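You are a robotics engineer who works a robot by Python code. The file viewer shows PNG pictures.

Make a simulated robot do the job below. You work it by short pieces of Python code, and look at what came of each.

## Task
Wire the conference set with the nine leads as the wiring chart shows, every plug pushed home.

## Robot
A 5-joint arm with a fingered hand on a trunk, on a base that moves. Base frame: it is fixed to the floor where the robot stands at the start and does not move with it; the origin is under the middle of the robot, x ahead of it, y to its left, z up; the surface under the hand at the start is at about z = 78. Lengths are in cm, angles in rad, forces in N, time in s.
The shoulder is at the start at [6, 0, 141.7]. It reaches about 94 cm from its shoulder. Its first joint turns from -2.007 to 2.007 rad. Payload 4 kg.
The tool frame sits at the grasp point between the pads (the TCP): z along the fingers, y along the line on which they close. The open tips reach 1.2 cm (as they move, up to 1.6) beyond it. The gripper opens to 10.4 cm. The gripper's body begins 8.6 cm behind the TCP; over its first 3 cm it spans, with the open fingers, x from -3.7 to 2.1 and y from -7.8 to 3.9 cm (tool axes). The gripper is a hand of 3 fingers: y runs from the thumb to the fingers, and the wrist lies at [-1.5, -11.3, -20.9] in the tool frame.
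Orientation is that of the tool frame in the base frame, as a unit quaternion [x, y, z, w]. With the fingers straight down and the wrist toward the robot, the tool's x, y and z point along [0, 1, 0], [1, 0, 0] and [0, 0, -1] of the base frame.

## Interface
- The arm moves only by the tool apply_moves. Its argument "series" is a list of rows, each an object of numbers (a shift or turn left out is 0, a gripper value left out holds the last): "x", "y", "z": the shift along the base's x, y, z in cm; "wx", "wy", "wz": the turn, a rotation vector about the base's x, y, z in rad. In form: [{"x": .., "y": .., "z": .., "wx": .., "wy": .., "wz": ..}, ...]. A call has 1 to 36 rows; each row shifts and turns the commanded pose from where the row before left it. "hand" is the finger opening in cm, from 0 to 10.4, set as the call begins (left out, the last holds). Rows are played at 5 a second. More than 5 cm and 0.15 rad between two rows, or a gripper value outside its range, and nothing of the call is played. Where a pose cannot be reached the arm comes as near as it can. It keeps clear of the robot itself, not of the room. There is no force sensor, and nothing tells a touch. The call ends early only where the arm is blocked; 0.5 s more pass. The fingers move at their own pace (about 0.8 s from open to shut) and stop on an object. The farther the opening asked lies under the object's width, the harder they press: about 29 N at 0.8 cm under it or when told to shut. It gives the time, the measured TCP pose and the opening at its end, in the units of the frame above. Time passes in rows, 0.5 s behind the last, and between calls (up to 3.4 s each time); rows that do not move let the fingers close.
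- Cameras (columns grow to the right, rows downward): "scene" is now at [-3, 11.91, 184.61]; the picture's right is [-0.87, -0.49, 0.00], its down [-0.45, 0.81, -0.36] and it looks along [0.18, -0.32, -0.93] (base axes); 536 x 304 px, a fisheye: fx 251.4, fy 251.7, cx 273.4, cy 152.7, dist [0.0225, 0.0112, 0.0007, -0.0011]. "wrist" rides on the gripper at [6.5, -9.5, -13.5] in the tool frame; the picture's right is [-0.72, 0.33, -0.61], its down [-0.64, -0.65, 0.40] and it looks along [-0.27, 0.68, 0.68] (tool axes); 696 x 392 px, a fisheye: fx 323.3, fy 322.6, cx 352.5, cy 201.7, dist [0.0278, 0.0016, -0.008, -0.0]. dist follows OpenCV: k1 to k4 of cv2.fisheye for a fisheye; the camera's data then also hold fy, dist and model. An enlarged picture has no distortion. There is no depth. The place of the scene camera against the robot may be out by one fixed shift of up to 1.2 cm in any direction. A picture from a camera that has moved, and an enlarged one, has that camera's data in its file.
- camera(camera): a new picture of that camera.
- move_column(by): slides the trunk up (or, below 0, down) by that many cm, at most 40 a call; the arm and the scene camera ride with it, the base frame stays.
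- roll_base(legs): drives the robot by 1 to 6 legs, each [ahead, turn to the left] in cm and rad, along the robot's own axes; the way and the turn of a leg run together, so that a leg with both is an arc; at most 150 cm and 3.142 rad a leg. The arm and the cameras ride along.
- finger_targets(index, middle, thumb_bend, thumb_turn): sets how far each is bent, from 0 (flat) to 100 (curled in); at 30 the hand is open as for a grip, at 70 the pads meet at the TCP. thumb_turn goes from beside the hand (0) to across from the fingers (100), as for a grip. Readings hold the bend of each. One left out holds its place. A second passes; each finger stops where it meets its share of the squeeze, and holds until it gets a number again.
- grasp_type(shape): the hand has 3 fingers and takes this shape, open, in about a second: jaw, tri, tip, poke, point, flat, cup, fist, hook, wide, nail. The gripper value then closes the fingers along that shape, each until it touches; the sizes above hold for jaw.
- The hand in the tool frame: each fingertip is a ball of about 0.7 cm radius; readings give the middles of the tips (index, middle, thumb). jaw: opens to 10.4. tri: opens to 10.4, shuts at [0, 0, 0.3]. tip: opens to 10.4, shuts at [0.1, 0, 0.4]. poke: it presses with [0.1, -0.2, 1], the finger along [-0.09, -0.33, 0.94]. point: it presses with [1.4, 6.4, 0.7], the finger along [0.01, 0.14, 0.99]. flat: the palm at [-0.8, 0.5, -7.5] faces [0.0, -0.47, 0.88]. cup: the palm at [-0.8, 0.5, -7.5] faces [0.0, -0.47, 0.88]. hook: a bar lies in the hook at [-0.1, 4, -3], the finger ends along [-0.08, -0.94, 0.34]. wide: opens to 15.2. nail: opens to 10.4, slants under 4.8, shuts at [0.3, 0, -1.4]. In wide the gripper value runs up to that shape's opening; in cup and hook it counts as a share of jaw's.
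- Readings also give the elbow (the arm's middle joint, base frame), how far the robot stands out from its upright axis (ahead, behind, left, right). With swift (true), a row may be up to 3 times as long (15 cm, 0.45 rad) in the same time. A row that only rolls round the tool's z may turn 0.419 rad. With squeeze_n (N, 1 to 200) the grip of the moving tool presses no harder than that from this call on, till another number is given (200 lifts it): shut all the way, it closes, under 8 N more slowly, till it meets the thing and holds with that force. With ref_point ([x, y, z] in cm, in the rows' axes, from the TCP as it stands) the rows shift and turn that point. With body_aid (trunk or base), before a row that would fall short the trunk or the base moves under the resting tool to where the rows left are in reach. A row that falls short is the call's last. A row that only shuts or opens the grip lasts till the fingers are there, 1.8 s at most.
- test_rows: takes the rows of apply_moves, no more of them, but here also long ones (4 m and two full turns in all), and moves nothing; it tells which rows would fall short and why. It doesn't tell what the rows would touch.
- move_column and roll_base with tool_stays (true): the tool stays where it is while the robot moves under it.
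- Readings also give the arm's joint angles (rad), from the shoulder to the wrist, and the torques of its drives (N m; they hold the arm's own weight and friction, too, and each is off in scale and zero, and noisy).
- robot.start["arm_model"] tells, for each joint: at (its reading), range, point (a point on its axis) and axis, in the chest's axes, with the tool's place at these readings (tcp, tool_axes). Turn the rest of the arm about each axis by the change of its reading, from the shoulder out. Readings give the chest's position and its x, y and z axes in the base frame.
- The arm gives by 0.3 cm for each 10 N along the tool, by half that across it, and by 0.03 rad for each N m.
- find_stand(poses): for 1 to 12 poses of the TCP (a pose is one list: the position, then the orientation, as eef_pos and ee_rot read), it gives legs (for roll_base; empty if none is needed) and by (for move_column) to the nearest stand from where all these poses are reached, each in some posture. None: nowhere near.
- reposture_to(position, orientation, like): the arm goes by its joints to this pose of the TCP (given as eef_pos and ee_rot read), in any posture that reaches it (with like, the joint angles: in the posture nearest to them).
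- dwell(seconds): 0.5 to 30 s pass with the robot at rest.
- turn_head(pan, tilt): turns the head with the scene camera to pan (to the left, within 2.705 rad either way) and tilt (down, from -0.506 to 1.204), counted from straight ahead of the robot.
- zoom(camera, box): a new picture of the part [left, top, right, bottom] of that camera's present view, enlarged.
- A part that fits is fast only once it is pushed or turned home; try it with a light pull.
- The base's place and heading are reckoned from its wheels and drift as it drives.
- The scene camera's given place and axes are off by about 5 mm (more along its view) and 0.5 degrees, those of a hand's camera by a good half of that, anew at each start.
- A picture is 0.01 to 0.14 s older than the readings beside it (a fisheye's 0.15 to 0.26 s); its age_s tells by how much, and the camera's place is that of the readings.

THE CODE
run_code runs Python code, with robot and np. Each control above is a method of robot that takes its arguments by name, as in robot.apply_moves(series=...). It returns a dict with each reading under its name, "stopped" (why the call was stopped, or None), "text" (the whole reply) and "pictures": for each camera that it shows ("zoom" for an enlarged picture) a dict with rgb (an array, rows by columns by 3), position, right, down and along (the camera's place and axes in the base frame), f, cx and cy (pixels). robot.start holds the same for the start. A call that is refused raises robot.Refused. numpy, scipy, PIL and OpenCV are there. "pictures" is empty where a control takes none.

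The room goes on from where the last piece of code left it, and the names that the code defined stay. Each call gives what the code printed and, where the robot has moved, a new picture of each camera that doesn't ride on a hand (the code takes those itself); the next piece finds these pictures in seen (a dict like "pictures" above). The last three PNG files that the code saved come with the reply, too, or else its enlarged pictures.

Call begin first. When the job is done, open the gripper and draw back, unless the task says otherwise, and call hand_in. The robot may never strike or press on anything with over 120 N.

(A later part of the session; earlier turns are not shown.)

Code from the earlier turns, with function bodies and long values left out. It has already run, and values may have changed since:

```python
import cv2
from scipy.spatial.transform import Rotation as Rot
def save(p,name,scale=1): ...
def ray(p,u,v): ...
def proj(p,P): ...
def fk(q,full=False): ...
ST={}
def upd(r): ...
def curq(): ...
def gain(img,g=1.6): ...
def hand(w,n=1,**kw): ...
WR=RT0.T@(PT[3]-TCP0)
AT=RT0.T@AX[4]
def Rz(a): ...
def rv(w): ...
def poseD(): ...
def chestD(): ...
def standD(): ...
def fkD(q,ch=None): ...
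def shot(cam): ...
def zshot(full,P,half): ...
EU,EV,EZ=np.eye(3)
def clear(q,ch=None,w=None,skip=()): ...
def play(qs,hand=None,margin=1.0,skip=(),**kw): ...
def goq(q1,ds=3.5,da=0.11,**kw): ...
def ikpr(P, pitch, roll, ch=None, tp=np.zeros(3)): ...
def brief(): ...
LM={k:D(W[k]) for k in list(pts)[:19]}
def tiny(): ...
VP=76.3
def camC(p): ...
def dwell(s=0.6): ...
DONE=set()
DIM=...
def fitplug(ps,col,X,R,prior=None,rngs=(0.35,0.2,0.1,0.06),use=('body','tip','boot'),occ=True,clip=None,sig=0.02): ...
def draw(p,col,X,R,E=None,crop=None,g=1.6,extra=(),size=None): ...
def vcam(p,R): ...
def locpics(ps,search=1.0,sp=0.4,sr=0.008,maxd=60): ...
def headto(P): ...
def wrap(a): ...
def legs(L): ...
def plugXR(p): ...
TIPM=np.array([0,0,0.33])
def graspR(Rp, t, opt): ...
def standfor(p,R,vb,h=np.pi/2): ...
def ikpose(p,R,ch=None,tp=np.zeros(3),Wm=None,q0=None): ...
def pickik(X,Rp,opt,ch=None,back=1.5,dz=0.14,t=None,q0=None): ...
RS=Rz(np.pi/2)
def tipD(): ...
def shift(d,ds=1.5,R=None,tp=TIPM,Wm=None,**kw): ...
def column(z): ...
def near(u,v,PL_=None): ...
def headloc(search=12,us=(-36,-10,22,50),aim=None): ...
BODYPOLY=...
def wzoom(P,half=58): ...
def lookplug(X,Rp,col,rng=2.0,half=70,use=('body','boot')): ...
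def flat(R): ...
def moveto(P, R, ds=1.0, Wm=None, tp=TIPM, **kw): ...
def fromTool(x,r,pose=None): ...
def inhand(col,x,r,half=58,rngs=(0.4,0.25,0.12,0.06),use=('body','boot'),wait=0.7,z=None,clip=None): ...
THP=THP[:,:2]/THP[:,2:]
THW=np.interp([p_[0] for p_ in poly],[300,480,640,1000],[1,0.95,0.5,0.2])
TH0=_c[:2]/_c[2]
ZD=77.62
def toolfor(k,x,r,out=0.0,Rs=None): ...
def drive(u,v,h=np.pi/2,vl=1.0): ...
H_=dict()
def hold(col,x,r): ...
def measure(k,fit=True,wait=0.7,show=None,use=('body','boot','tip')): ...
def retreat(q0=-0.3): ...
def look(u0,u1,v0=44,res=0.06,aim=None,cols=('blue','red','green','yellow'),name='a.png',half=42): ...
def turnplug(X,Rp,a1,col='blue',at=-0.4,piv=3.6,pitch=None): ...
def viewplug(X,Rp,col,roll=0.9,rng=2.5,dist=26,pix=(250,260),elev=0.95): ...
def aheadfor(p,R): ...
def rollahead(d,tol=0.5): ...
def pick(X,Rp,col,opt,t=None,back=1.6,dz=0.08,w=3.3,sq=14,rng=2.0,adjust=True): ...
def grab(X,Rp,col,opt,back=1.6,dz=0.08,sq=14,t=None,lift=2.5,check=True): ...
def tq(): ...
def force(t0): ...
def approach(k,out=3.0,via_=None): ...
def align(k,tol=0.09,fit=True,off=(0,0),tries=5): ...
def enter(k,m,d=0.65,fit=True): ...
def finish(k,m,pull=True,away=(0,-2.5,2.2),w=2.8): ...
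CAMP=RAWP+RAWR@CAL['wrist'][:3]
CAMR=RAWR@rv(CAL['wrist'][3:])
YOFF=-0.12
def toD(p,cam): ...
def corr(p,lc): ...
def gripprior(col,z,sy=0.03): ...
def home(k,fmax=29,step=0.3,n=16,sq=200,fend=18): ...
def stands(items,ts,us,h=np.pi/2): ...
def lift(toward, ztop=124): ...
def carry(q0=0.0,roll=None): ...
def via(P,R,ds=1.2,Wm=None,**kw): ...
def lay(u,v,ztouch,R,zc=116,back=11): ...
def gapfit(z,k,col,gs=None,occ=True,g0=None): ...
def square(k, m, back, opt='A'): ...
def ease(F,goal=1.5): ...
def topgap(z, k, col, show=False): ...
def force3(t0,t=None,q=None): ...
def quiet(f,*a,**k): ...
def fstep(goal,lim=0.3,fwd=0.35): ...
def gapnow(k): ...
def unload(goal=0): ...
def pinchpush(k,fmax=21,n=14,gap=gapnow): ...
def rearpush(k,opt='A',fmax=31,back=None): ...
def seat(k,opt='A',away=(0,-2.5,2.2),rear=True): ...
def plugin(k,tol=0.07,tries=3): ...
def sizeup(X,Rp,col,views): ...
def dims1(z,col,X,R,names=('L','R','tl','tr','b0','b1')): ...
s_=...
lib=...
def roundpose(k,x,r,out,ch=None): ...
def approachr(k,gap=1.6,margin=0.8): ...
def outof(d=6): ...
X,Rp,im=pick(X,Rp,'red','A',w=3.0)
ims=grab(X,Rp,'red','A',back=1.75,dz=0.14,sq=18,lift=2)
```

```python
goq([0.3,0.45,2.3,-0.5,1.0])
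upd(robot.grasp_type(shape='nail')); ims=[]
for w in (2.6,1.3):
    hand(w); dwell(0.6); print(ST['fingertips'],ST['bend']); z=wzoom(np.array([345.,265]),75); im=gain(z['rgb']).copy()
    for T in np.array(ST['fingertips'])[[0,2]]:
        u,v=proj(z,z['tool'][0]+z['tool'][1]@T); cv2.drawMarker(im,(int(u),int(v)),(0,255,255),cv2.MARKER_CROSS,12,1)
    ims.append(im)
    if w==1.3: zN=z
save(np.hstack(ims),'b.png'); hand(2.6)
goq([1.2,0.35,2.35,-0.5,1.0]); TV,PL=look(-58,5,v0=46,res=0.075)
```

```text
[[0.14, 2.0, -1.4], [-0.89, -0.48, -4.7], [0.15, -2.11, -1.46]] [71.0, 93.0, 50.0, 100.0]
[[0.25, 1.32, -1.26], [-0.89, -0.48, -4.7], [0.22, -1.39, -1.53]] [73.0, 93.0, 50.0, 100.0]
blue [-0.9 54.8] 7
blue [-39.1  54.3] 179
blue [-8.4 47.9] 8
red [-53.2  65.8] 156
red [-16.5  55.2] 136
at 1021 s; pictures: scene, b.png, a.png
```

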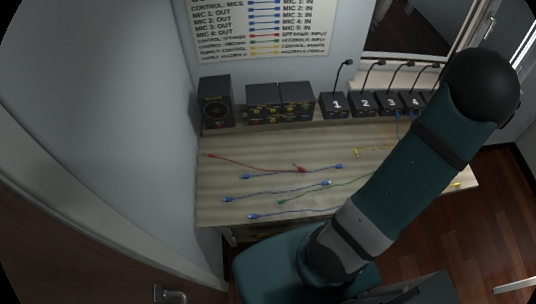

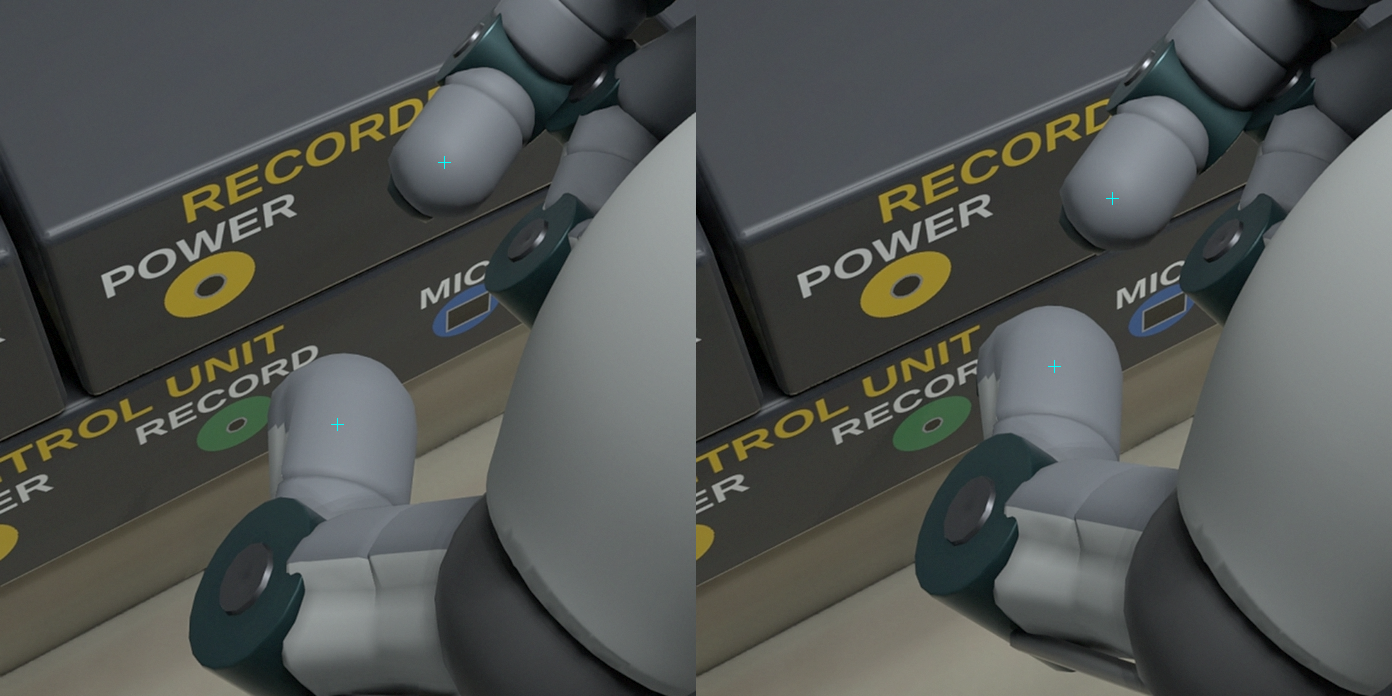

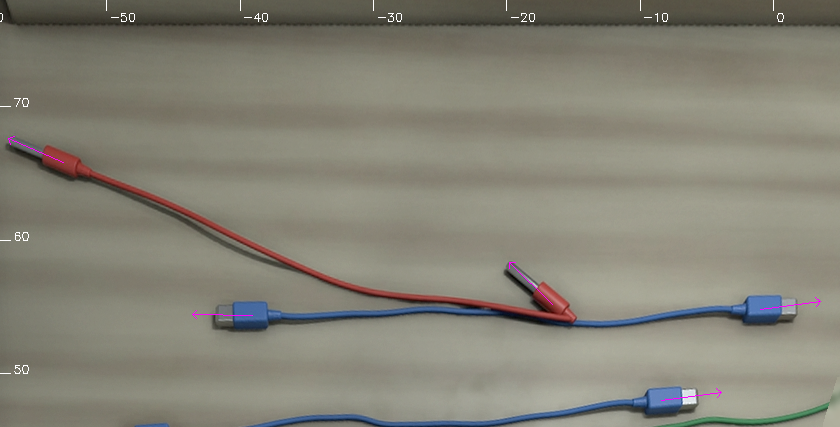

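```python
polyN=[(283,355),(298,323),(335,305),(377,303),(412,328),(427,375),(427,453),(478,466),(484,420),(518,290),(578,193),(696,108),(1000,60),(1200,700),(800,850),(480,700),(400,682),(316,647),(278,614),(238,602),(216,570),(226,505),(263,453),(286,435)]
Cz=camC(zN); _P=np.array([Cz.T@ray(zN,*p_) for p_ in polyN]); _c=CAMR.T@(np.array([0.2,-1.39,-1.5])-CAMP)
SH=dict(tip=dict(P=THP.copy(),W=THW.copy(),c=TH0.copy(),t=(0.08,0.25),m=np.array([0,0,0.33]),ix=np.array([0,0.25,-1.9])),
        nail=dict(P=_P[:,:2]/_P[:,2:],W=np.interp([p_[0] for p_ in polyN],[430,480,1000],[1.05,0.15,0.05]),c=_c[:2]/_c[2],t=(0.2,-1.5),m=np.array([0.22,0,-1.42]),ix=np.array([0,1.3,-1.3])))
lib=r'''
def shape(s,w=None):
    if ST['shape']!=s: upd(robot.grasp_type(shape=s))
    TIPM[:]=SH[s]['m']
    if w is not None: hand(w)
def fingerocc(p,pts3):
    tp,tR=p['tool']; T=p['tips']; c=p['position']; C=camC(p); e=(pts3-c)@C; e=e[:,:2]/e[:,2:]; S=SH['nail' if T[2][2]<-0.7 else 'tip']
    a=CAMR.T@(np.array([S['t'][0],T[2][1],S['t'][1]])-CAMP); poly=((S['P']+S['W'][:,None]*(a[:2]/a[2]-S['c']))*1000).astype(np.float32)
    out=np.array([cv2.pointPolygonTest(poly,(float(x*1000),float(y*1000)),True)>-4.5 for x,y in e])
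    d=pts3-c; Ln=np.linalg.norm(d,axis=1); d=d/Ln[:,None]
    for s in np.linspace(0,1,6):
        x=tp+tR@(T[0]+S['ix']*s)-c; r=0.78; t=d@x; dist=np.sqrt(np.maximum(x@x-t*t,0)); out|=(dist<r)&(t-np.sqrt(np.maximum(r*r-dist*dist,0))<Ln+0.1)
    return out
def spheres(q,ch=None,w=None):
    c,A=ch or chestD(); p,R,pts=fk(q,True); p=c+A@p; R=A@R; pts=[c+A@x for x in pts]
    w=ST['grip_width'] if w is None else w; h=w/2+0.7
    if TIPM[2]<0: S=[('tip',[0.22,h,-1.35],0.68),('tip',[0.22,-h,-1.5],0.68),('kn',[0.2,h+1.3,-2.65],0.95),('kn',[0.2,-h-1.7,-2.3],1.05),('f',[0,h+2.2,-4.8],1.0),('f',[0,-h*0.6-2.4,-5],1.3)]
    else: S=[('tip',[0,h,0.35],0.75),('tip',[0,-h,0.3],0.75),('f',[0,h+0.2,-1.5],0.9),('f',[0,-h-0.2,-1.6],1.0),('f',[0,h*0.7+1.5,-3.6],1.0),('f',[0,-h*0.7-1.4,-4.5],1.3)]
    S+=[('f',[0,-h*0.4-2.5,-7],1.8),('f',[0,h*0.3+2,-7],1.4),('mid',[-1,1.5,-4.2],1.3),('palm',[-0.8,1.2,-10],2.7),('palm',[-0.8,-2,-10.5],2.9),('palm',[-0.8,-5,-11],2.9),('cam',[6.5,-9.8,-14],2.3)]
    out=[(n,p+R@np.array(x),r) for n,x,r in S]
    for s in (0,4,8,11): out.append(('wrist',pts[3]+R@AT*s,4.6))
    for s in np.linspace(0,1,6): out.append(('fore',pts[2]+(pts[3]-pts[2])*s,5.2))
    return out
def visfrac(p,R,X,Rp,col,w):
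    c=vcam(p,R); h=w/2+0.7; c.update(tool=(p,R),tips=TIPM+np.array([[0,h,0],[0,0,0],[0,-h,0]])); d=DIM[col]
    P=X+np.array([[x,y,z] for x in np.linspace(-d['L']-1,min(d['tl'],1.4),9) for y in(-.9,.9) for z in(-.6,.7)])@Rp.T
    uv=proj(c,P); return float(np.mean(~fingerocc(c,P)&(uv[:,0]>40)&(uv[:,1]>20)&(uv[:,1]<380)&np.array([cv2.pointPolygonTest(BODYPOLY,tuple(map(float,x)),False)<0 for x in uv])))
def turnplug(X,Rp,a1,col='blue',at=0.85,piv=3.6,pitch=0.925,roll=0.0):
    shape('tip'); a0=np.arctan2(Rp[1,0],Rp[0,0]); da=wrap(a1-a0); sg=-np.sign(da); B=X-flat(Rp)[:,0]*piv; hw=0.75 if col=='blue' else 0.65 if at<0.5 else 0.4
    vq=lambda P:ikpr(P,pitch,roll,tp=TIPM)
    hand(0.3,squeeze_n=5); yv=fkD(vq(np.r_[X[:2],ZD+4]))[1][:,1]
    def P(a,ex=0,z=0.95):
        R=Rz(a); return np.r_[(B+R@np.array([piv+at,sg*(hw+0.55+0.55*abs(yv@R[:,1])+ex),0]))[:2],ZD+z]
    goq(vq(P(a0,0.7,7)),ds=2); goq(vq(P(a0,0.7,4)),ds=2)
    qs=[vq(P(a0,0.7,z)) for z in (3,2,1.4,0.95)]+[vq(P(a0,0.3))]
    n=int(abs(da)/0.1)+1; qs+=[vq(P(a0+da*i/n)) for i in range(n+1)]+[vq(P(a1,0.4,z)) for z in (1.0,2,3.5,5)]
    play(qs,margin=0.05,skip=('tip',))
    return B+Rz(a1)[:,0]*piv,Rz(a1)
'''
exec(lib); open('lib34.py','w').write(lib)
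X,Rp=plugXR(near(-53.2,65.8)); shape('tip',3)
goq([-0.3,0.45,2.3,-0.5,0.9]); X1,R1,i1=viewplug(X,Rp,'red')
Xe,Re=turnplug(X1,R1,np.radians(181),'red',at=1.0,piv=5,pitch=0.9,roll=0.6)
shape('nail',2.6); X2,R2,i2=viewplug(Xe,Re,'red'); save(np.hstack([i1,i2]),'a.png',0.7); print(pickik(X2,flat(R2),'A')[1:3])
```

```text
plug [-54.48  66.06  78.3 ] rpy [ -0.1   1.3 157. ] seed 0.93 92 91 0.073
plug [-55.18  64.15  78.26] rpy [ -0.2   1.5 163.2] seed 0.94 93 93 0.071
(np.float64(8.048288429815852e-13), np.float64(53.262098117228334))
at 1045 s; pictures: scene, a.png
```

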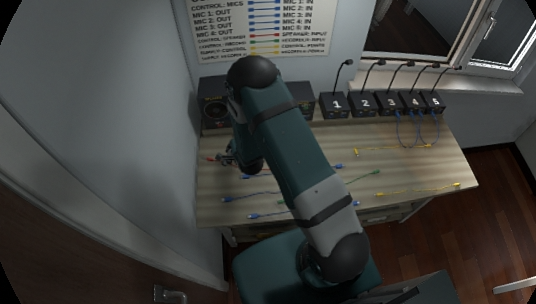

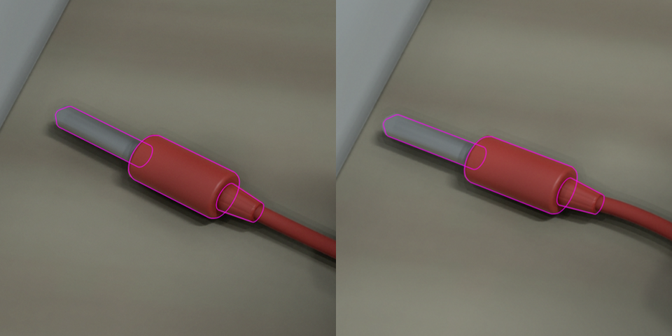

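```python
lib=r'''
def grabn(X,Rp,col,opt,back=1.7,sq=12,lift=1.5,dz=0.1,touch=True):
    Rf=flat(Rp); qg,e,tt,w=pickik(X,Rf,opt,back=back,dz=dz); p,R=fkD(qg); P=p+R@TIPM
    moveto(P+[0,0,1.8],R,margin=0.3); moveto(P+[0,0,0.35],R,ds=0.6,margin=0.1,skip=('tip',))
    for i in range(3):
        X,Rp,z,info=quiet(lookplug,X,Rp,col,rng=0.6); Rf=flat(Rp); tl_=z['tool']; e=(tl_[0]+tl_[1]@(TIPM+[0,YOFF,0])-X)@Rf-np.array([-back,0,dz+0.3])
        if abs(e[2])<0.15 and abs(e[1])<0.2 and abs(e[0])<0.2: break
        if i<2: shift(-Rf@e,ds=0.5,margin=-0.1,skip=('tip',))
    t0=tq(); log=[]
    for i in range(6):
        shift([0,0,-0.13],margin=-0.4,skip=('tip',)); dwell(0.5); F=force3(t0); log.append(F[2])
        if F[2]<-1.6: break
    X,Rp,z,info=quiet(lookplug,X,Rp,col,rng=0.4); tl_=z['tool']; T=(tl_[0]+z['tips'][[0,2]]@tl_[1].T-X)@flat(Rp)
    print('t',round(tt),'Fz',np.array(log),'tips',T[0].round(2),T[1].round(2),info['n'],info['rms']); ims=[draw(z,col,X,Rp,info['E'][0],crop=3.6,size=480)]
    hold(col,tl_[1].T@(X-tl_[0]),tl_[1].T@flat(Rp)); x,r=H_['x'],H_['r']
    hand(0,squeeze_n=5); shift([0,0,0.3],margin=-0.4,skip=('tip',)); hand(0,squeeze_n=sq); shift([0,0,lift],ds=0.6,margin=-0.1,skip=('tip',))
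    H_['x'],H_['r'],im=inhand(col,x,r,use=('body','boot','tip')); ims.append(cv2.resize(im,(480,480))); return ims
def check(im=False):
    H_['x'],H_['r'],i=inhand(H_['col'],H_['x'],H_['r'],use=('body','boot','tip')); return cv2.resize(i,(480,480))
'''
exec(lib); open('lib35.py','w').write(lib)
X,Rp,im=pick(X2,R2,'red','A',t=40,w=2.6)
ims=grabn(X,Rp,'red','A'); save(np.hstack(ims),'a.png'); print(ST['fingertips'])
```

```text
roll ahead -30.0
grasp t 54.6 err 4.18 hover [-2.   1.   2.4] 0.92 clear (1.9, 'mid', 'desk')
plug [-55.43  64.88  78.29] rpy [  0.3   0.1 163.9] seed 0.95 93 92 0.029
roll ahead 5.4
grasp t 50.6 err 0.4 hover [-4.   2.   2.4] 0.87 clear (0.47, 'kn', 'desk')
plug [-55.36  64.7   78.22] rpy [ -0.1  -0.6 164.5] seed 0.95 94 93 0.045
Traceback (most recent call last):
  File "code93", line 24, in <module>
    ims=grabn(X,Rp,'red','A'); save(np.hstack(ims),'a.png'); print(ST['fingertips'])
RuntimeError: line out of reach 0.40
at 1063 s; pictures: scene, 1496_zoom.png, 1500_zoom.png, 1503_zoom.png
```

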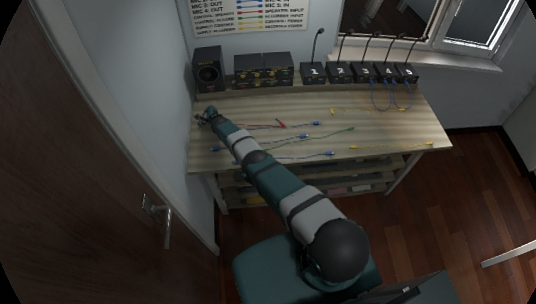

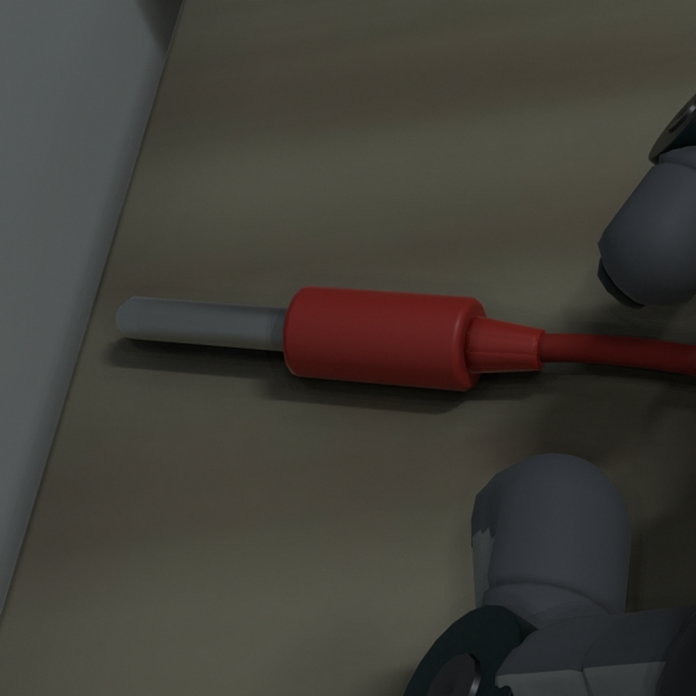

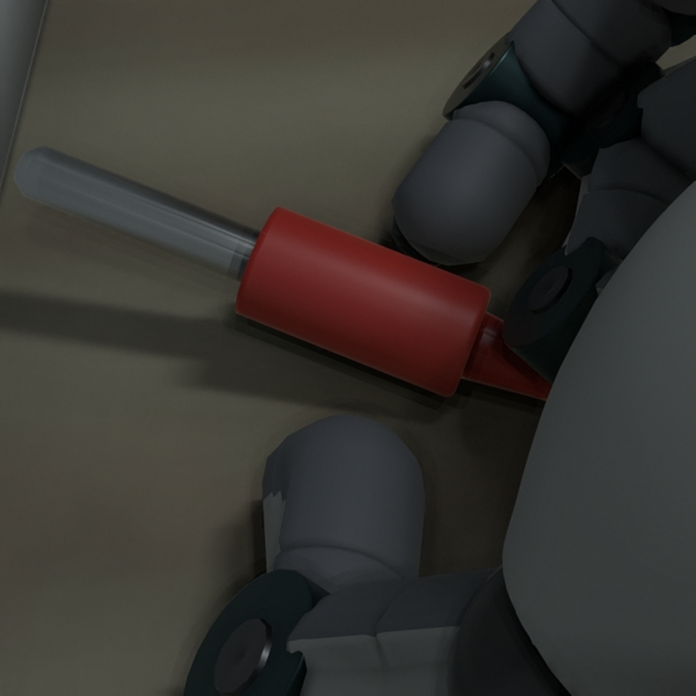

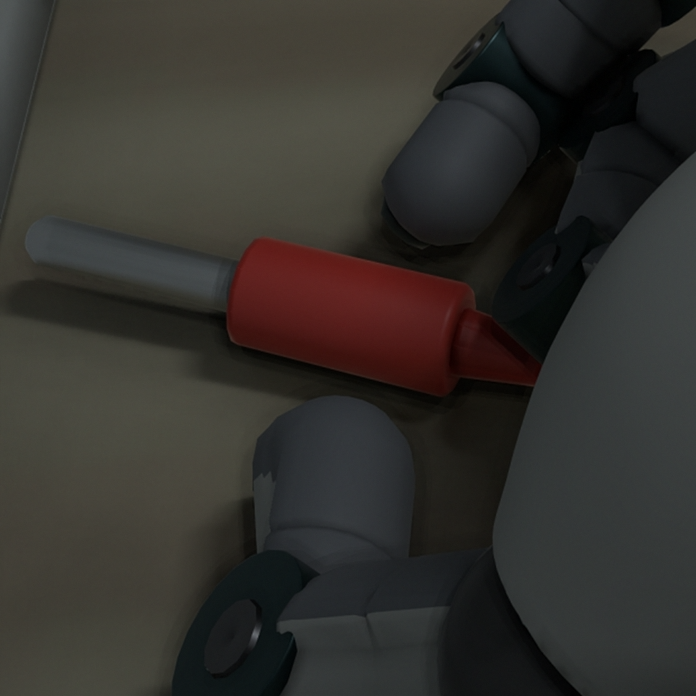

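```python
upd(robot.move_column(by=5)); q=curq(); goq([q[0],1.0,1.7,q[1]+q[2]+q[3]-2.7,q[4]],margin=2); goq([0.0,0.3,2.4,-0.3,0.9]); brief()
f,lc=headloc(search=4); s=standD()
R=graspR(flat(Rp),np.radians(37),'A'); p=X-1.7*Rp[:,0]-R@TIPM; w=p+R@WR; a=R@AT; print(w,a)
tgt=np.array([-22.5,-2.0]); d=tgt-s[:2]; h=np.arctan2(d[1],d[0]); print(d,h)
legs([[0,h-s[2]]]); legs([[np.linalg.norm(d)*0.8,0]]); f,lc=headloc(search=4); print(aheadfor(p,R),pickik(X,flat(Rp),'A')[1:3]); tiny()
```

```text
t 1070.0 tcp [-30.09  36.32 107.96] q [-0.003  0.3    2.396 -0.295  0.906] w 2.54 stand [-15.645 -15.13    1.77 ] z 125.46
headloc (12.4, 1.8, 0.0, 0.4, 0.0) 42 42 0.03 moved [ 0.18  -0.47   0.001] stand [-15.454 -15.638   1.771]
[-44.121  49.813  92.728] [-0.302  0.708 -0.638]
[-7.046 13.638] 2.0476857432669213
headloc (9.4, 2.6, -0.5, -0.4, 0.01) 31 31 0.05 moved [-0.08   0.238 -0.007] stand [-21.126  -4.887   2.051]
-10.077945723407973 (np.float64(3.339550858072471e-13), np.float64(36.24196101592843))
at 1077 s; pictures: scene, t.png
```

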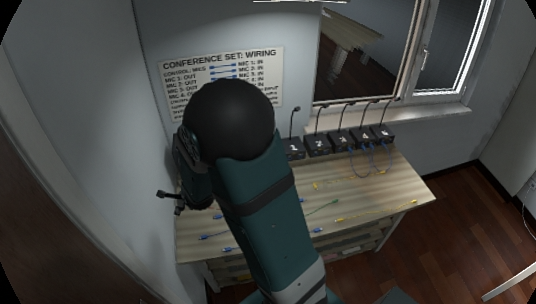

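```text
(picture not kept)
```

```python
s_=open('lib22.py').read().replace("    if abs(d)>tol: legs([[d,0]])","    if abs(d)>12: raise RuntimeError('base move %.1f too long'%d)\n    if abs(d)>tol: legs([[d,0]])"); open('lib22.py','w').write(s_); exec(s_); VMAX=12.5
s_=open('lib11.py').read().replace("p,R=fkD(qg); C=[]","p,R=fkD(qg); C=[]\n    if e>0.05 or np.abs(_[[0,2]]).max()>2.5: raise RuntimeError('grasp not reachable %.2f %s'%(e,_))"); open('lib11.py','w').write(s_); exec(s_)
column(114)
X,Rp,im=pick(X,Rp,'red','A',w=2.6)
ims=grabn(X,Rp,'red','A'); save(np.hstack(ims),'a.png'); print(ST['fingertips'])
```

```text
grasp t 36.1 err 0.0 hover [-4.   0.   2.4] 0.88 clear (0.39, 'kn', 'desk')
plug [-55.19  64.92  78.32] rpy [  0.8   0.8 158.5] seed 0.94 94 94 0.055
t 46 Fz [-0.8 -1.2 -3.5] tips [-1.7  -2.78  0.07] [-1.89  1.26  0.09] 71 0.033
inhand x [ 1.12 -0.28  0.16] d [ 0.606 -0.01   0.796] dx [-0.01 -0.5  -0.34] drot [-0.   6.3  0.6] tips [-1.61 -1.31  0.3 ] [-1.77  1.06  0.33] w 0.76 45 26 0.249
[[0.39, 1.04, -1.29], [-0.87, -0.36, -5.76], [0.3, -1.33, -1.45]]
at 1098 s; pictures: scene, a.png
```

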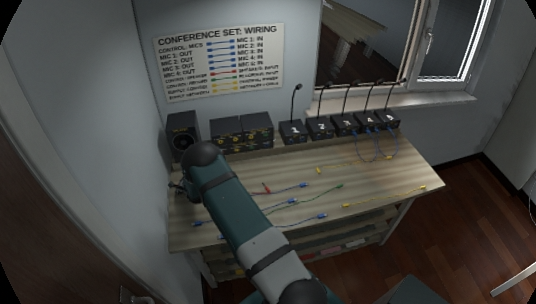

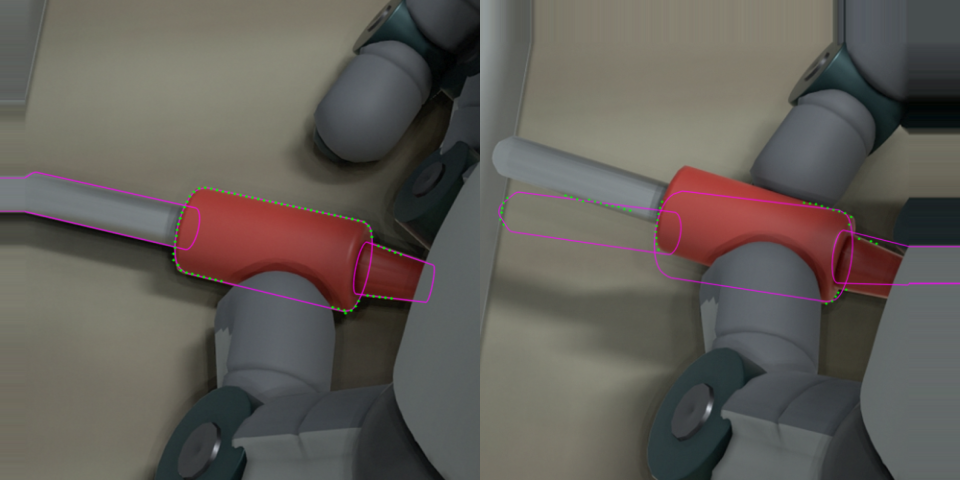

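```python
lib=r'''
def refit(z=None,wait=0.7,pitches=(-12,0,12),yaws=(0,),use=('body','boot','tip'),keep=False):
    col=H_['col']; x,r=H_['x'].copy(),H_['r']
    if z is None:
        if wait: dwell(wait)
        X,Rp=fromTool(x,r); z=wzoom(X+Rp[:,0]*(DIM[col]['tl']-2.8)/2,62)
    mid=z['tips'][[0,2]].mean(0)+[0,YOFF,0]; back=-(r.T@(mid-x))[0]; best=None; r00=H_['r0']; p,R=z['tool']
    for pa in pitches:
        for ya in yaws:
            for dz in (0.25,-0.1):
                r1=r@rv([0,np.radians(pa),np.radians(ya)]); x1=mid+r1[:,0]*back-r1[:,2]*dz; H_['r0']=r@rv([0,0,np.radians(ya)]) if ya else r00
                X,Rp,info=fitplug([z],col,p+R@x1,R@r1,gripprior(col,z),rngs=(0.35,0.2,0.1,0.06),use=use)
                if best is None or info.get('inl',0)>best[2].get('inl',0): best=(X,Rp,info,H_['r0'])
    X,Rp,info,H_['r0']=best; x2,r2=R.T@(X-p),R.T@Rp; T=(z['tips'][[0,2]]+[0,YOFF,0]-x2)@r2
    print('inhand t %.0f skew %.1f'%(np.degrees(np.arctan2(r2[2,0],abs(r2[0,0]))),np.degrees(np.arcsin(r2[1,0]))),'dx',(r.T@(x2-x)).round(2),'tips',T[0].round(2),T[1].round(2),'w',ST['grip_width'],info['n'],info.get('inl'),info['rms'])
    H_['x'],H_['r']=x2,r2; return draw(z,col,X+Rp[:,0]*0,Rp,info['E'][0],crop=4.0,size=480)
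'''
exec(lib); open('lib36.py','w').write(lib)
s_=open('lib35.py').read().replace("H_['x'],H_['r'],im=inhand(col,x,r,use=('body','boot','tip')); ims.append(cv2.resize(im,(480,480))); return ims","ims.append(refit()); return ims"); open('lib35.py','w').write(s_); exec(s_)
i1=refit()
shift([5,0,4],ds=1.0,margin=0.3,Wm=np.eye(3)*2); i2=refit(pitches=(0,)); save(np.hstack([i1,i2]),'a.png',0.8); print(ST['fingertips'])
```

```text
inhand t 41 skew 2.0 dx [-0.13 -0.08  0.53] tips [-1.45 -1.17  0.09] [-1.71  1.19  0.16] w 0.76 115 112 0.03
inhand t 40 skew 1.8 dx [ 0.01 -0.    0.01] tips [-1.46 -1.16  0.1 ] [-1.71  1.2   0.17] w 0.75 114 114 0.044
[[0.39, 1.04, -1.29], [-0.87, -0.36, -5.76], [0.3, -1.33, -1.45]]
at 1101 s; pictures: scene, a.png
```

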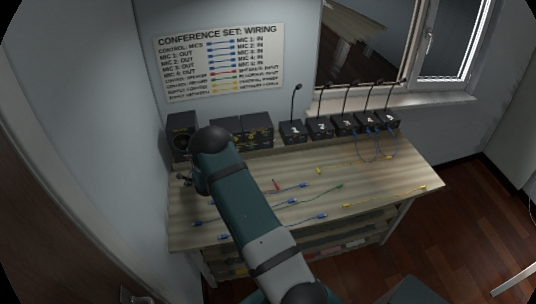

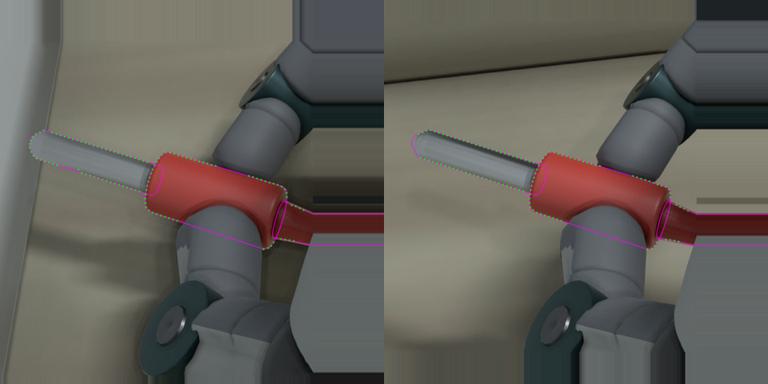

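```python
col='red'; k='SPK'
q,e,ph,w=roundpose(k,H_['x'],H_['r'],DIM[col]['tl']+4.5); qh,eh,_,_=roundpose(k,H_['x'],H_['r'],0); print(q,e,ph,eh,qh,clear(qh,skip=('tip',)))
q0=curq(); ims=[]
for s in (0.35,0.7,1.0):
    goq(q0+(q-q0)*s,ds=1.0,da=0.04,margin=0.8); ims.append(refit(pitches=(0,)))
    if ST['grip_width']<0.4: break
save(np.hstack(ims),'a.png',0.7)
```

```text
[0.136 1.052 1.437 0.055 2.418] 6.53289469366768e-07 56.0 6.618111520069909e-08 [0.17  1.24  1.02  0.292 2.377] (1.32, 'kn', 'spk')
inhand t 41 skew 1.8 dx [-0.    0.   -0.02] tips [-1.46 -1.17  0.09] [-1.71  1.19  0.16] w 0.75 92 91 0.039
inhand t 42 skew 1.5 dx [ 0.    0.01 -0.03] tips [-1.47 -1.17  0.1 ] [-1.71  1.2   0.17] w 0.75 92 92 0.05
inhand t 43 skew 0.9 dx [ 0.    0.01 -0.05] tips [-1.49 -1.17  0.12] [-1.7   1.2   0.18] w 0.75 108 105 0.09
at 1112 s; pictures: scene, a.png
```

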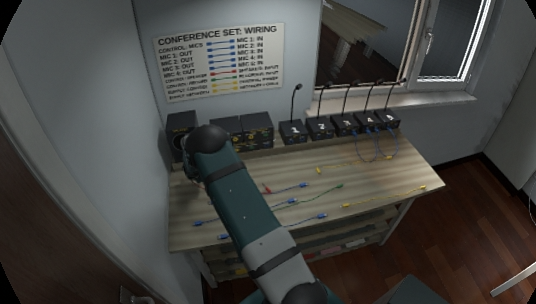

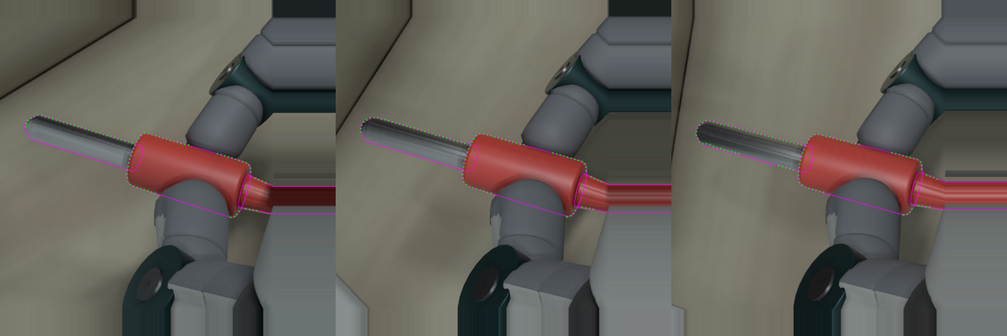

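```python
lib=r'''
def locnear(k):
    S=LM[k]; f=vcam(*poseD()); zs=[wzoom(proj(f,S+[0,0,1.5]),125)]
    for P in H_.get('extra',[]) or ([np.array([-32,VP,89.])] if k=='SPK' else []):
        x=proj(f,P)
        if 20<x[0]<676 and 10<x[1]<382: zs.append(wzoom(x,90))
    return locpics(zs,0.9)
'''
exec(lib); open('lib37.py','w').write(lib)
old="f=vcam(*poseD()); zl=wzoom(proj(f,S+[0,0,1.5])+H_.get('loff',np.zeros(2)),125); lc=locpics([zl],0.9)"
s_=open('lib16.py').read().replace(old,"lc=locnear(k)").replace("z=corr(wzoom(X+Rp[:,0]*0.1,58),lc)","z=corr(wzoom(X+Rp[:,0]*(tl-1.6)/2,62),lc)"); open('lib16.py','w').write(s_); _h=dict(H_); exec(s_); H_.update(_h)
s_=open('lib19.py').read().replace(old,"lc=locnear(k)").replace("z=corr(wzoom(S-EV*1.3,58),lc)","z=corr(wzoom(S-EV*(1.3 if col!='red' else 2.0),62),lc)"); open('lib19.py','w').write(s_); exec(s_)
exec(open('lib24.py').read()); exec(open('lib27.py').read())
H_['r0']=H_['r'].copy()
q=roundpose(k,H_['x'],H_['r'],DIM[col]['tl']+1.8)[0]; goq(q,ds=1)
m=measure('SPK'); m=plugin('SPK'); save(np.hstack([m['im0'],m['im']]),'a.png')
```

```text
SPK du 0.12 dz -0.16 depth -1.64 gap 4.64 | yaw 0.9 pitch 0.2 roll 58.9 | slip [-0.   -0.   -0.04] n 105 0.12 loc 3 0.04 [ 0.06  0.19 -0.13] w 0.75
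SPK aligned (array([ 0.01, -0.29, -0.03]), array([-0.8,  0.9, 59.7])) entered [-0.07  0.35 -0.15] F -0.2 fit 91 0.09 loc 3
at 1120 s; pictures: scene, a.png
```

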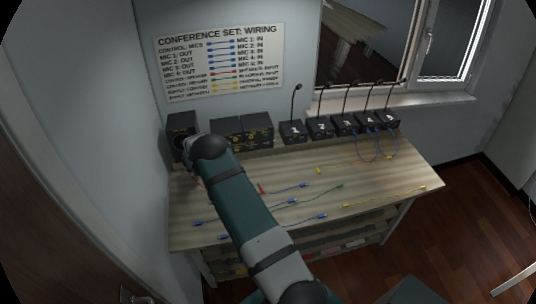

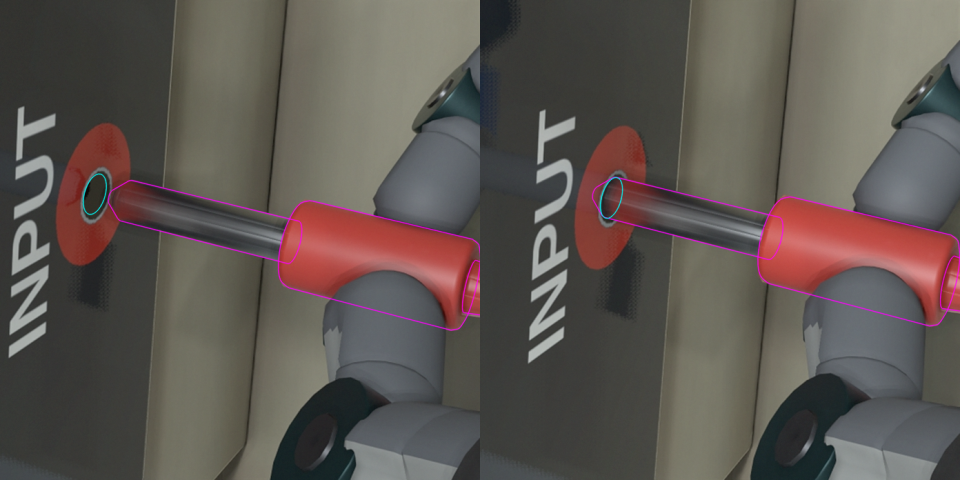

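```python
lib=r'''
def slide(k,fstop=5,n=10,step=0.45):
    log=[]
    for i in range(n):
        F=force3(H_['t0']); d=np.array([-F[0]/45*(abs(F[0])>1),step,-F[2]/32*(abs(F[2])>1)]).clip(-0.2,step); shift(d,margin=-0.3,ds=0.25); dwell(0.5); F=force3(H_['t0']); log.append(F.tolist())
        if F[1]>fstop or ST['grip_width']<0.3 or VP-fromTool(H_['x'],H_['r'])[0][1]<0.1: break
    print(' slide',log)
'''
exec(lib); open('lib38.py','w').write(lib)
slide('SPK'); m=gapnow('SPK'); print(m['gap'],m['tg'],m['T'],ST['grip_width']); save(m['im'],'a.png')
```

```text
slide [[-0.1, -0.0, -0.1], [-0.6, 1.5, 1.1], [-0.2, 5.1, 0.1]]
1.6806748808783567 0.19 [[-1.446 -0.66  -0.852]
 [-1.8    0.339  1.114]] 0.68
at 1125 s; pictures: scene, a.png
```

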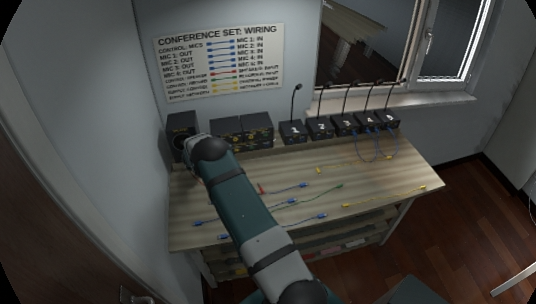

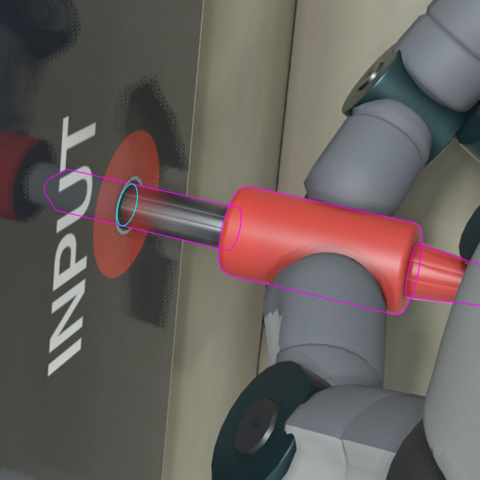

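```python
s_=open('lib28.py').read().replace("def topgap(z,k,col,show=False):","def topgap(z,k,col,show=False,g=0.3):").replace("gs=np.arange(d['tl']+0.9 if col=='blue' else 2.3,-0.3,-0.01)","gs=np.arange(max(1.0,g+0.7)+0.5,-0.3,-0.01)").replace("i0=int(np.argmin(np.abs(gs-1.0)))","i0=50"); open('lib28.py','w').write(s_); exec(s_)
s_=open('lib30.py').read().replace("m['tg']=topgap(m['z'],k,H_['col'])","m['tg']=topgap(m['z'],k,H_['col'],g=m['gap'])").replace("def pinchpush(k,fmax=21,n=14,gap=gapnow):\n    hand(0,squeeze_n=200)","def pinchpush(k,fmax=21,n=14,gap=gapnow,sq=200):\n    hand(0,squeeze_n=sq)").replace("log.append((m['tg'],*m['F3'].tolist()))\n        if m['F']>fmax or","log.append((round(float(m['gap']),2),m['tg'],*m['F3'].tolist()))\n        if ST['grip_width']<0.25 or m['F']>fmax or"); open('lib30.py','w').write(s_); exec(s_)
m=pinchpush('SPK',sq=22,n=10); print(m['T'],ST['grip_width']); save(m['im'],'a.png')
```

```text
pinch [(1.6, 1.67, -0.1, 4.1, 0.3), (1.27, 1.33, -0.7, 4.0, 1.3), (1.09, 1.15, 1.0, 9.5, 1.0), (0.82, 0.87, 1.1, 11.0, -0.7), (0.5, 0.56, 1.8, 12.8, -2.5), (0.13, 0.19, -0.6, 9.8, 0.1), (-0.04, 0.02, -0.7, 14.9, 1.1), (-0.04, -0.21, -0.2, 18.6, -1.4)]
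[[-1.136 -0.581 -0.854]
 [-1.5    0.439  1.043]] 0.72
at 1136 s; pictures: scene, a.png
```

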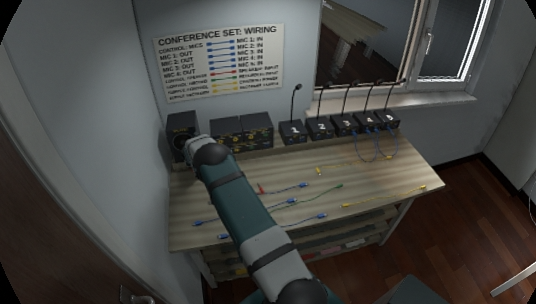

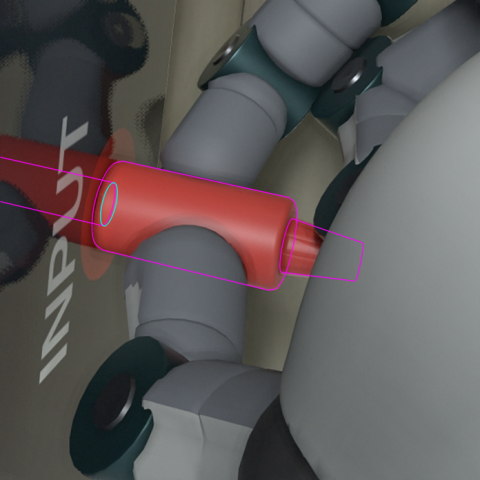

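```python
lib=r'''
def letgo(k,pull=-4):
    F=unload(pull); hand(2.9); m=gapnow(k); print(k,'pull',F,'gap',round(m['gap'],2),'top',m['tg'])
    return m
def leave(k):
    DONE.add(k); shift(-3.5*poseD()[1][:,2],margin=-0.1,Wm=np.eye(3)*3); shift(-4*poseD()[1][:,2]+[0,-1,2],margin=0.5,Wm=np.eye(3)*2); print(k,'HOME')
def park(q0=1.2):
    p=tipD()
    if p[2]<100: shift([0,min(0,64-p[1]),100-p[2]],ds=2.5,Wm=np.eye(3)*0.5)
    q=curq(); a=np.array([q[0],0.4,2.3,-0.45,q[4]]); goq(a); a[0]=q0; a[4]=0.9; goq(a)
'''
exec(lib); open('lib39.py','w').write(lib)
m=letgo('SPK'); save(m['im'],'b.png',0.7)
if m['gap']<0.1:
    leave('SPK'); column(120); park(1.5); TV,PL=look(-58,5,v0=44,res=0.075)
```

```text
SPK pull [-2.9 -5.7  1.5] gap -0.03 top 0.03
SPK HOME
blue [-0.9 55. ] 8
blue [-38.9  54.6] 178
blue [-8.4 48.1] 11
blue [-46.3  45.4] 179
red [-18.7  56.2] 97
at 1154 s; pictures: scene, b.png, a.png
```

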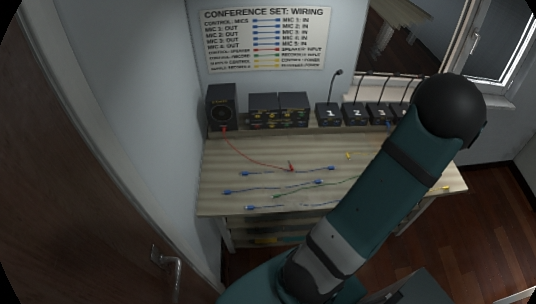

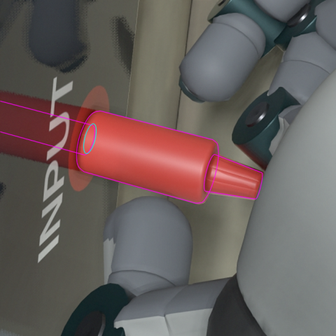

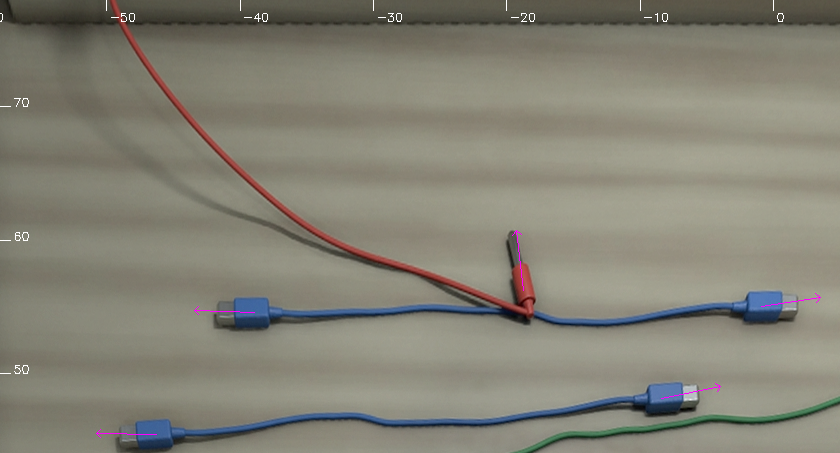

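```python
X,Rp=plugXR(near(-38.9,54.6)); shape('tip',3.3)
goq([0.5,0.3,2.4,-0.3,0.9]); 
R=graspR(Rp,np.radians(55),'A'); u_=standfor(X-1.8*Rp[:,0]-R@TIPM,R,8)[0]; print(u_)
f,lc=drive(u_,8); column(116)
X,Rp,im=pick(X,Rp,'blue','A',t=55)
ims=grab(X,Rp,'blue','A',back=1.8,sq=22); save(np.hstack(ims),'a.png',0.7); brief()
```

```text
7.654902080475232
headloc (20.2, 4.5, 1.5, -1.6, -0.03) 65 65 0.04 moved [0.408 2.199 0.025] stand [ 8.706 -0.287  1.649]
headloc (19.6, 0.4, 0.0, -0.0, 0.0) 55 55 0.04 moved [-0.03   0.051 -0.001] stand [7.581 7.856 1.701]
roll ahead 0.8
grasp t 54.9 err 0.0 hover [ 0.  -4.   2.4] 0.88 clear (0.85, 'f', 'desk')
plug [-40.49  54.32  78.23] rpy [   0.5    0.7 -179.7] seed 0.92 105 104 0.068
roll ahead 3.9
grasp t 55.0 err 0.0 hover [-0.  -4.   2.4] 0.88 clear (0.86, 'f', 'desk')
plug [-40.61  54.37  78.24] rpy [   0.3    0.8 -179.7] seed 0.94 105 103 0.066
t 54.3 tips in plug axes [-1.64 -2.19  0.31] [-1.74  2.29  0.37]
plug [-40.49  54.43  78.38] rpy [  -0.7    1.1 -179.9] seed 0.95 95 92 0.081
  centring [0.16 0.06 0.04]
inhand x [ 0.75 -0.09  1.84] d [0.536 0.009 0.844] dx [ 0.03  0.16 -0.02] drot [-0.3  3.3 -0.2] tips [-1.47 -1.35  0.3 ] [-1.78  1.13  0.37] w 1.22 63 57 0.048
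t 1201.3 tcp [-38.54  54.33  81.25] q [-0.698  1.121  2.009 -1.075  1.159] w 1.22 stand [ 7.027 12.582  1.701] z 116.57
at 1201 s; pictures: scene, a.png
```

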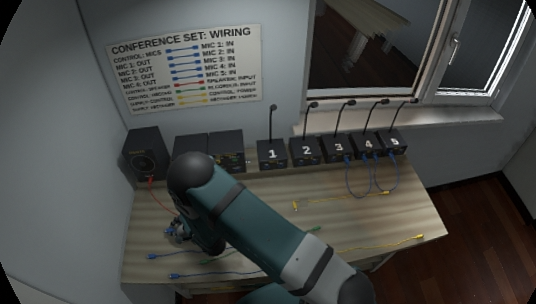

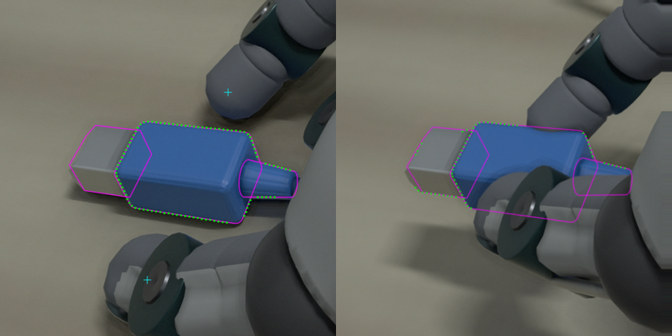

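```python
hand(0,squeeze_n=17)
shift([-4,-4,1],ds=0.8,margin=0.3,Wm=np.eye(3)*2); shift([0,-1,6],ds=1,Wm=np.eye(3)*2)
lift([-24,50]); carry(0.35); brief(); i1=refit(pitches=(0,-10))
headto([-15,58,78]); dwell(0.5); f=shot('scene'); a=zshot(f,[-18,58,78],55); save(np.hstack([cv2.resize(gain(a['rgb']),(480,480)),i1]),'a.png',0.8)
```

```text
t 1222.4 tcp [ 16.7   67.54 122.88] q [ 0.421  0.44   2.456 -0.759  1.11 ] w 0.66 stand [ 7.048 12.547  1.701] z 140.3
inhand t 61 skew -4.3 dx [-0.26  0.1   0.04] tips [-1.43 -1.03  0.1 ] [-1.64  0.99 -0.19] w 0.74 71 54 0.127
at 1226 s; pictures: scene, a.png
```

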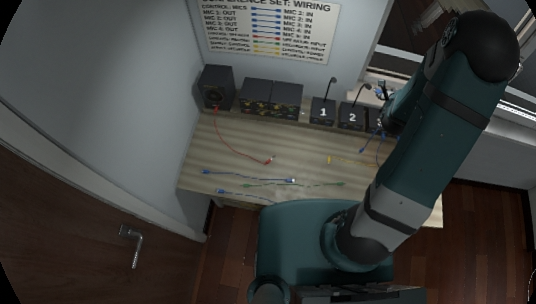

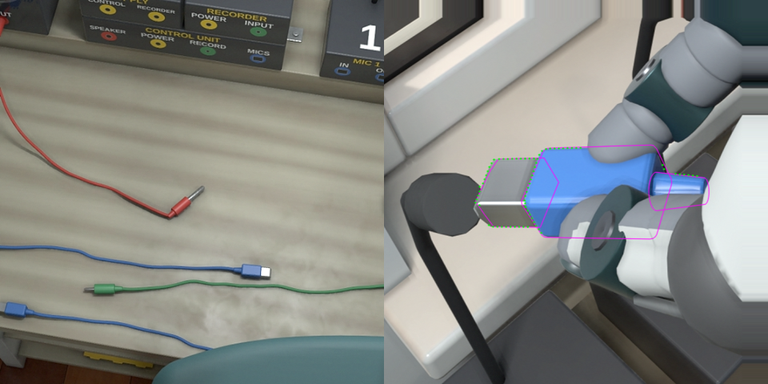

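```python
r_=hand(0,squeeze_n=10); print(r_['grip_width'])
Rp=Rz(np.radians(112)); R=Rp@H_['r0'].T; Wm=np.diag([6,6,1.])
q,e,w=ikpose(np.array([21,70,119.])-R@TIPM,R,tp=TIPM,Wm=Wm); print(q,e,np.degrees(w)); goq(q,ds=1,da=0.04); R=poseD()[1]; dwell(3)
via([21.5,75,118],R,0.6,Wm); dwell(5); via([21.5,75,113.5],R,0.5,Wm); via([21.5,64,102],R,0.8,Wm); print(ST['grip_width'])
upd(robot.move_column(by=-10)); via([24,60,88],R,0.8,Wm); print(ST['grip_width']); upd(robot.move_column(by=-6,tool_stays=True))
via([28,65.5,82],R,0.8,Wm); i1=refit(pitches=(0,)); X,Rp=fromTool(H_['x'],H_['r']); print(X,np.degrees(Rot.from_matrix(Rp).as_euler('xyz')))
save(np.hstack([i1,cv2.resize(gain(shot('wrist')['rgb']),(852,480))]),'a.png',0.8)
```

```text
0.75
[ 0.484  0.65   2.345 -0.941  1.16 ] 1.2697163662440817e-05 [0.002 0.005 0.35 ]
0.76
0.76
inhand t 72 skew -2.7 dx [-0.07 -0.03 -0.29] tips [-1.32 -1.04  0.19] [-1.8   1.02 -0.57] w 0.87 29 20 0.241
[27.555 66.488 81.453] [  0.507  18.375 106.296]
at 1256 s; pictures: scene, a.png
```

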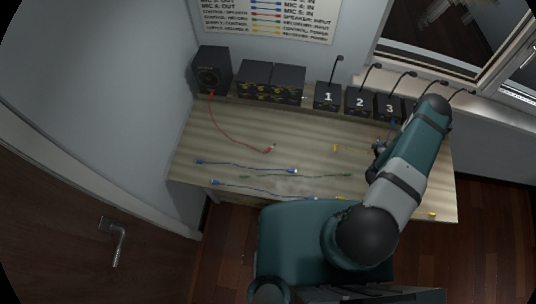

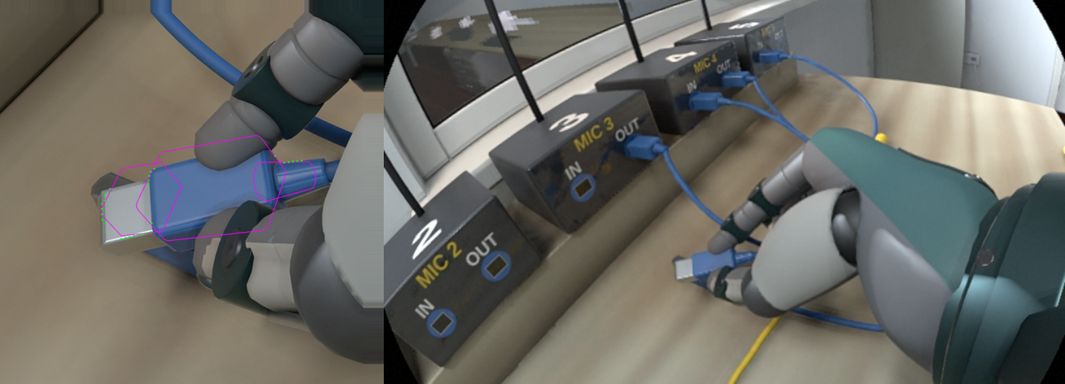

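```python
shift([-8,1,1],ds=0.8,Wm=Wm); dwell(0.7); f=shot('wrist'); z=wzoom(fromTool(H_['x'],H_['r'])[0],60); print(ST['grip_width'],ST['fingertips'])
save(np.hstack([cv2.resize(gain(z['rgb']),(560,560)),cv2.resize(gain(f['rgb']),(994,560))]),'a.png')
```

```text
0.87 [[0.15, 1.06, 0.42], [-0.84, -0.24, -5.82], [-0.85, -1.01, 0.12]]
at 1259 s; pictures: scene, a.png
```

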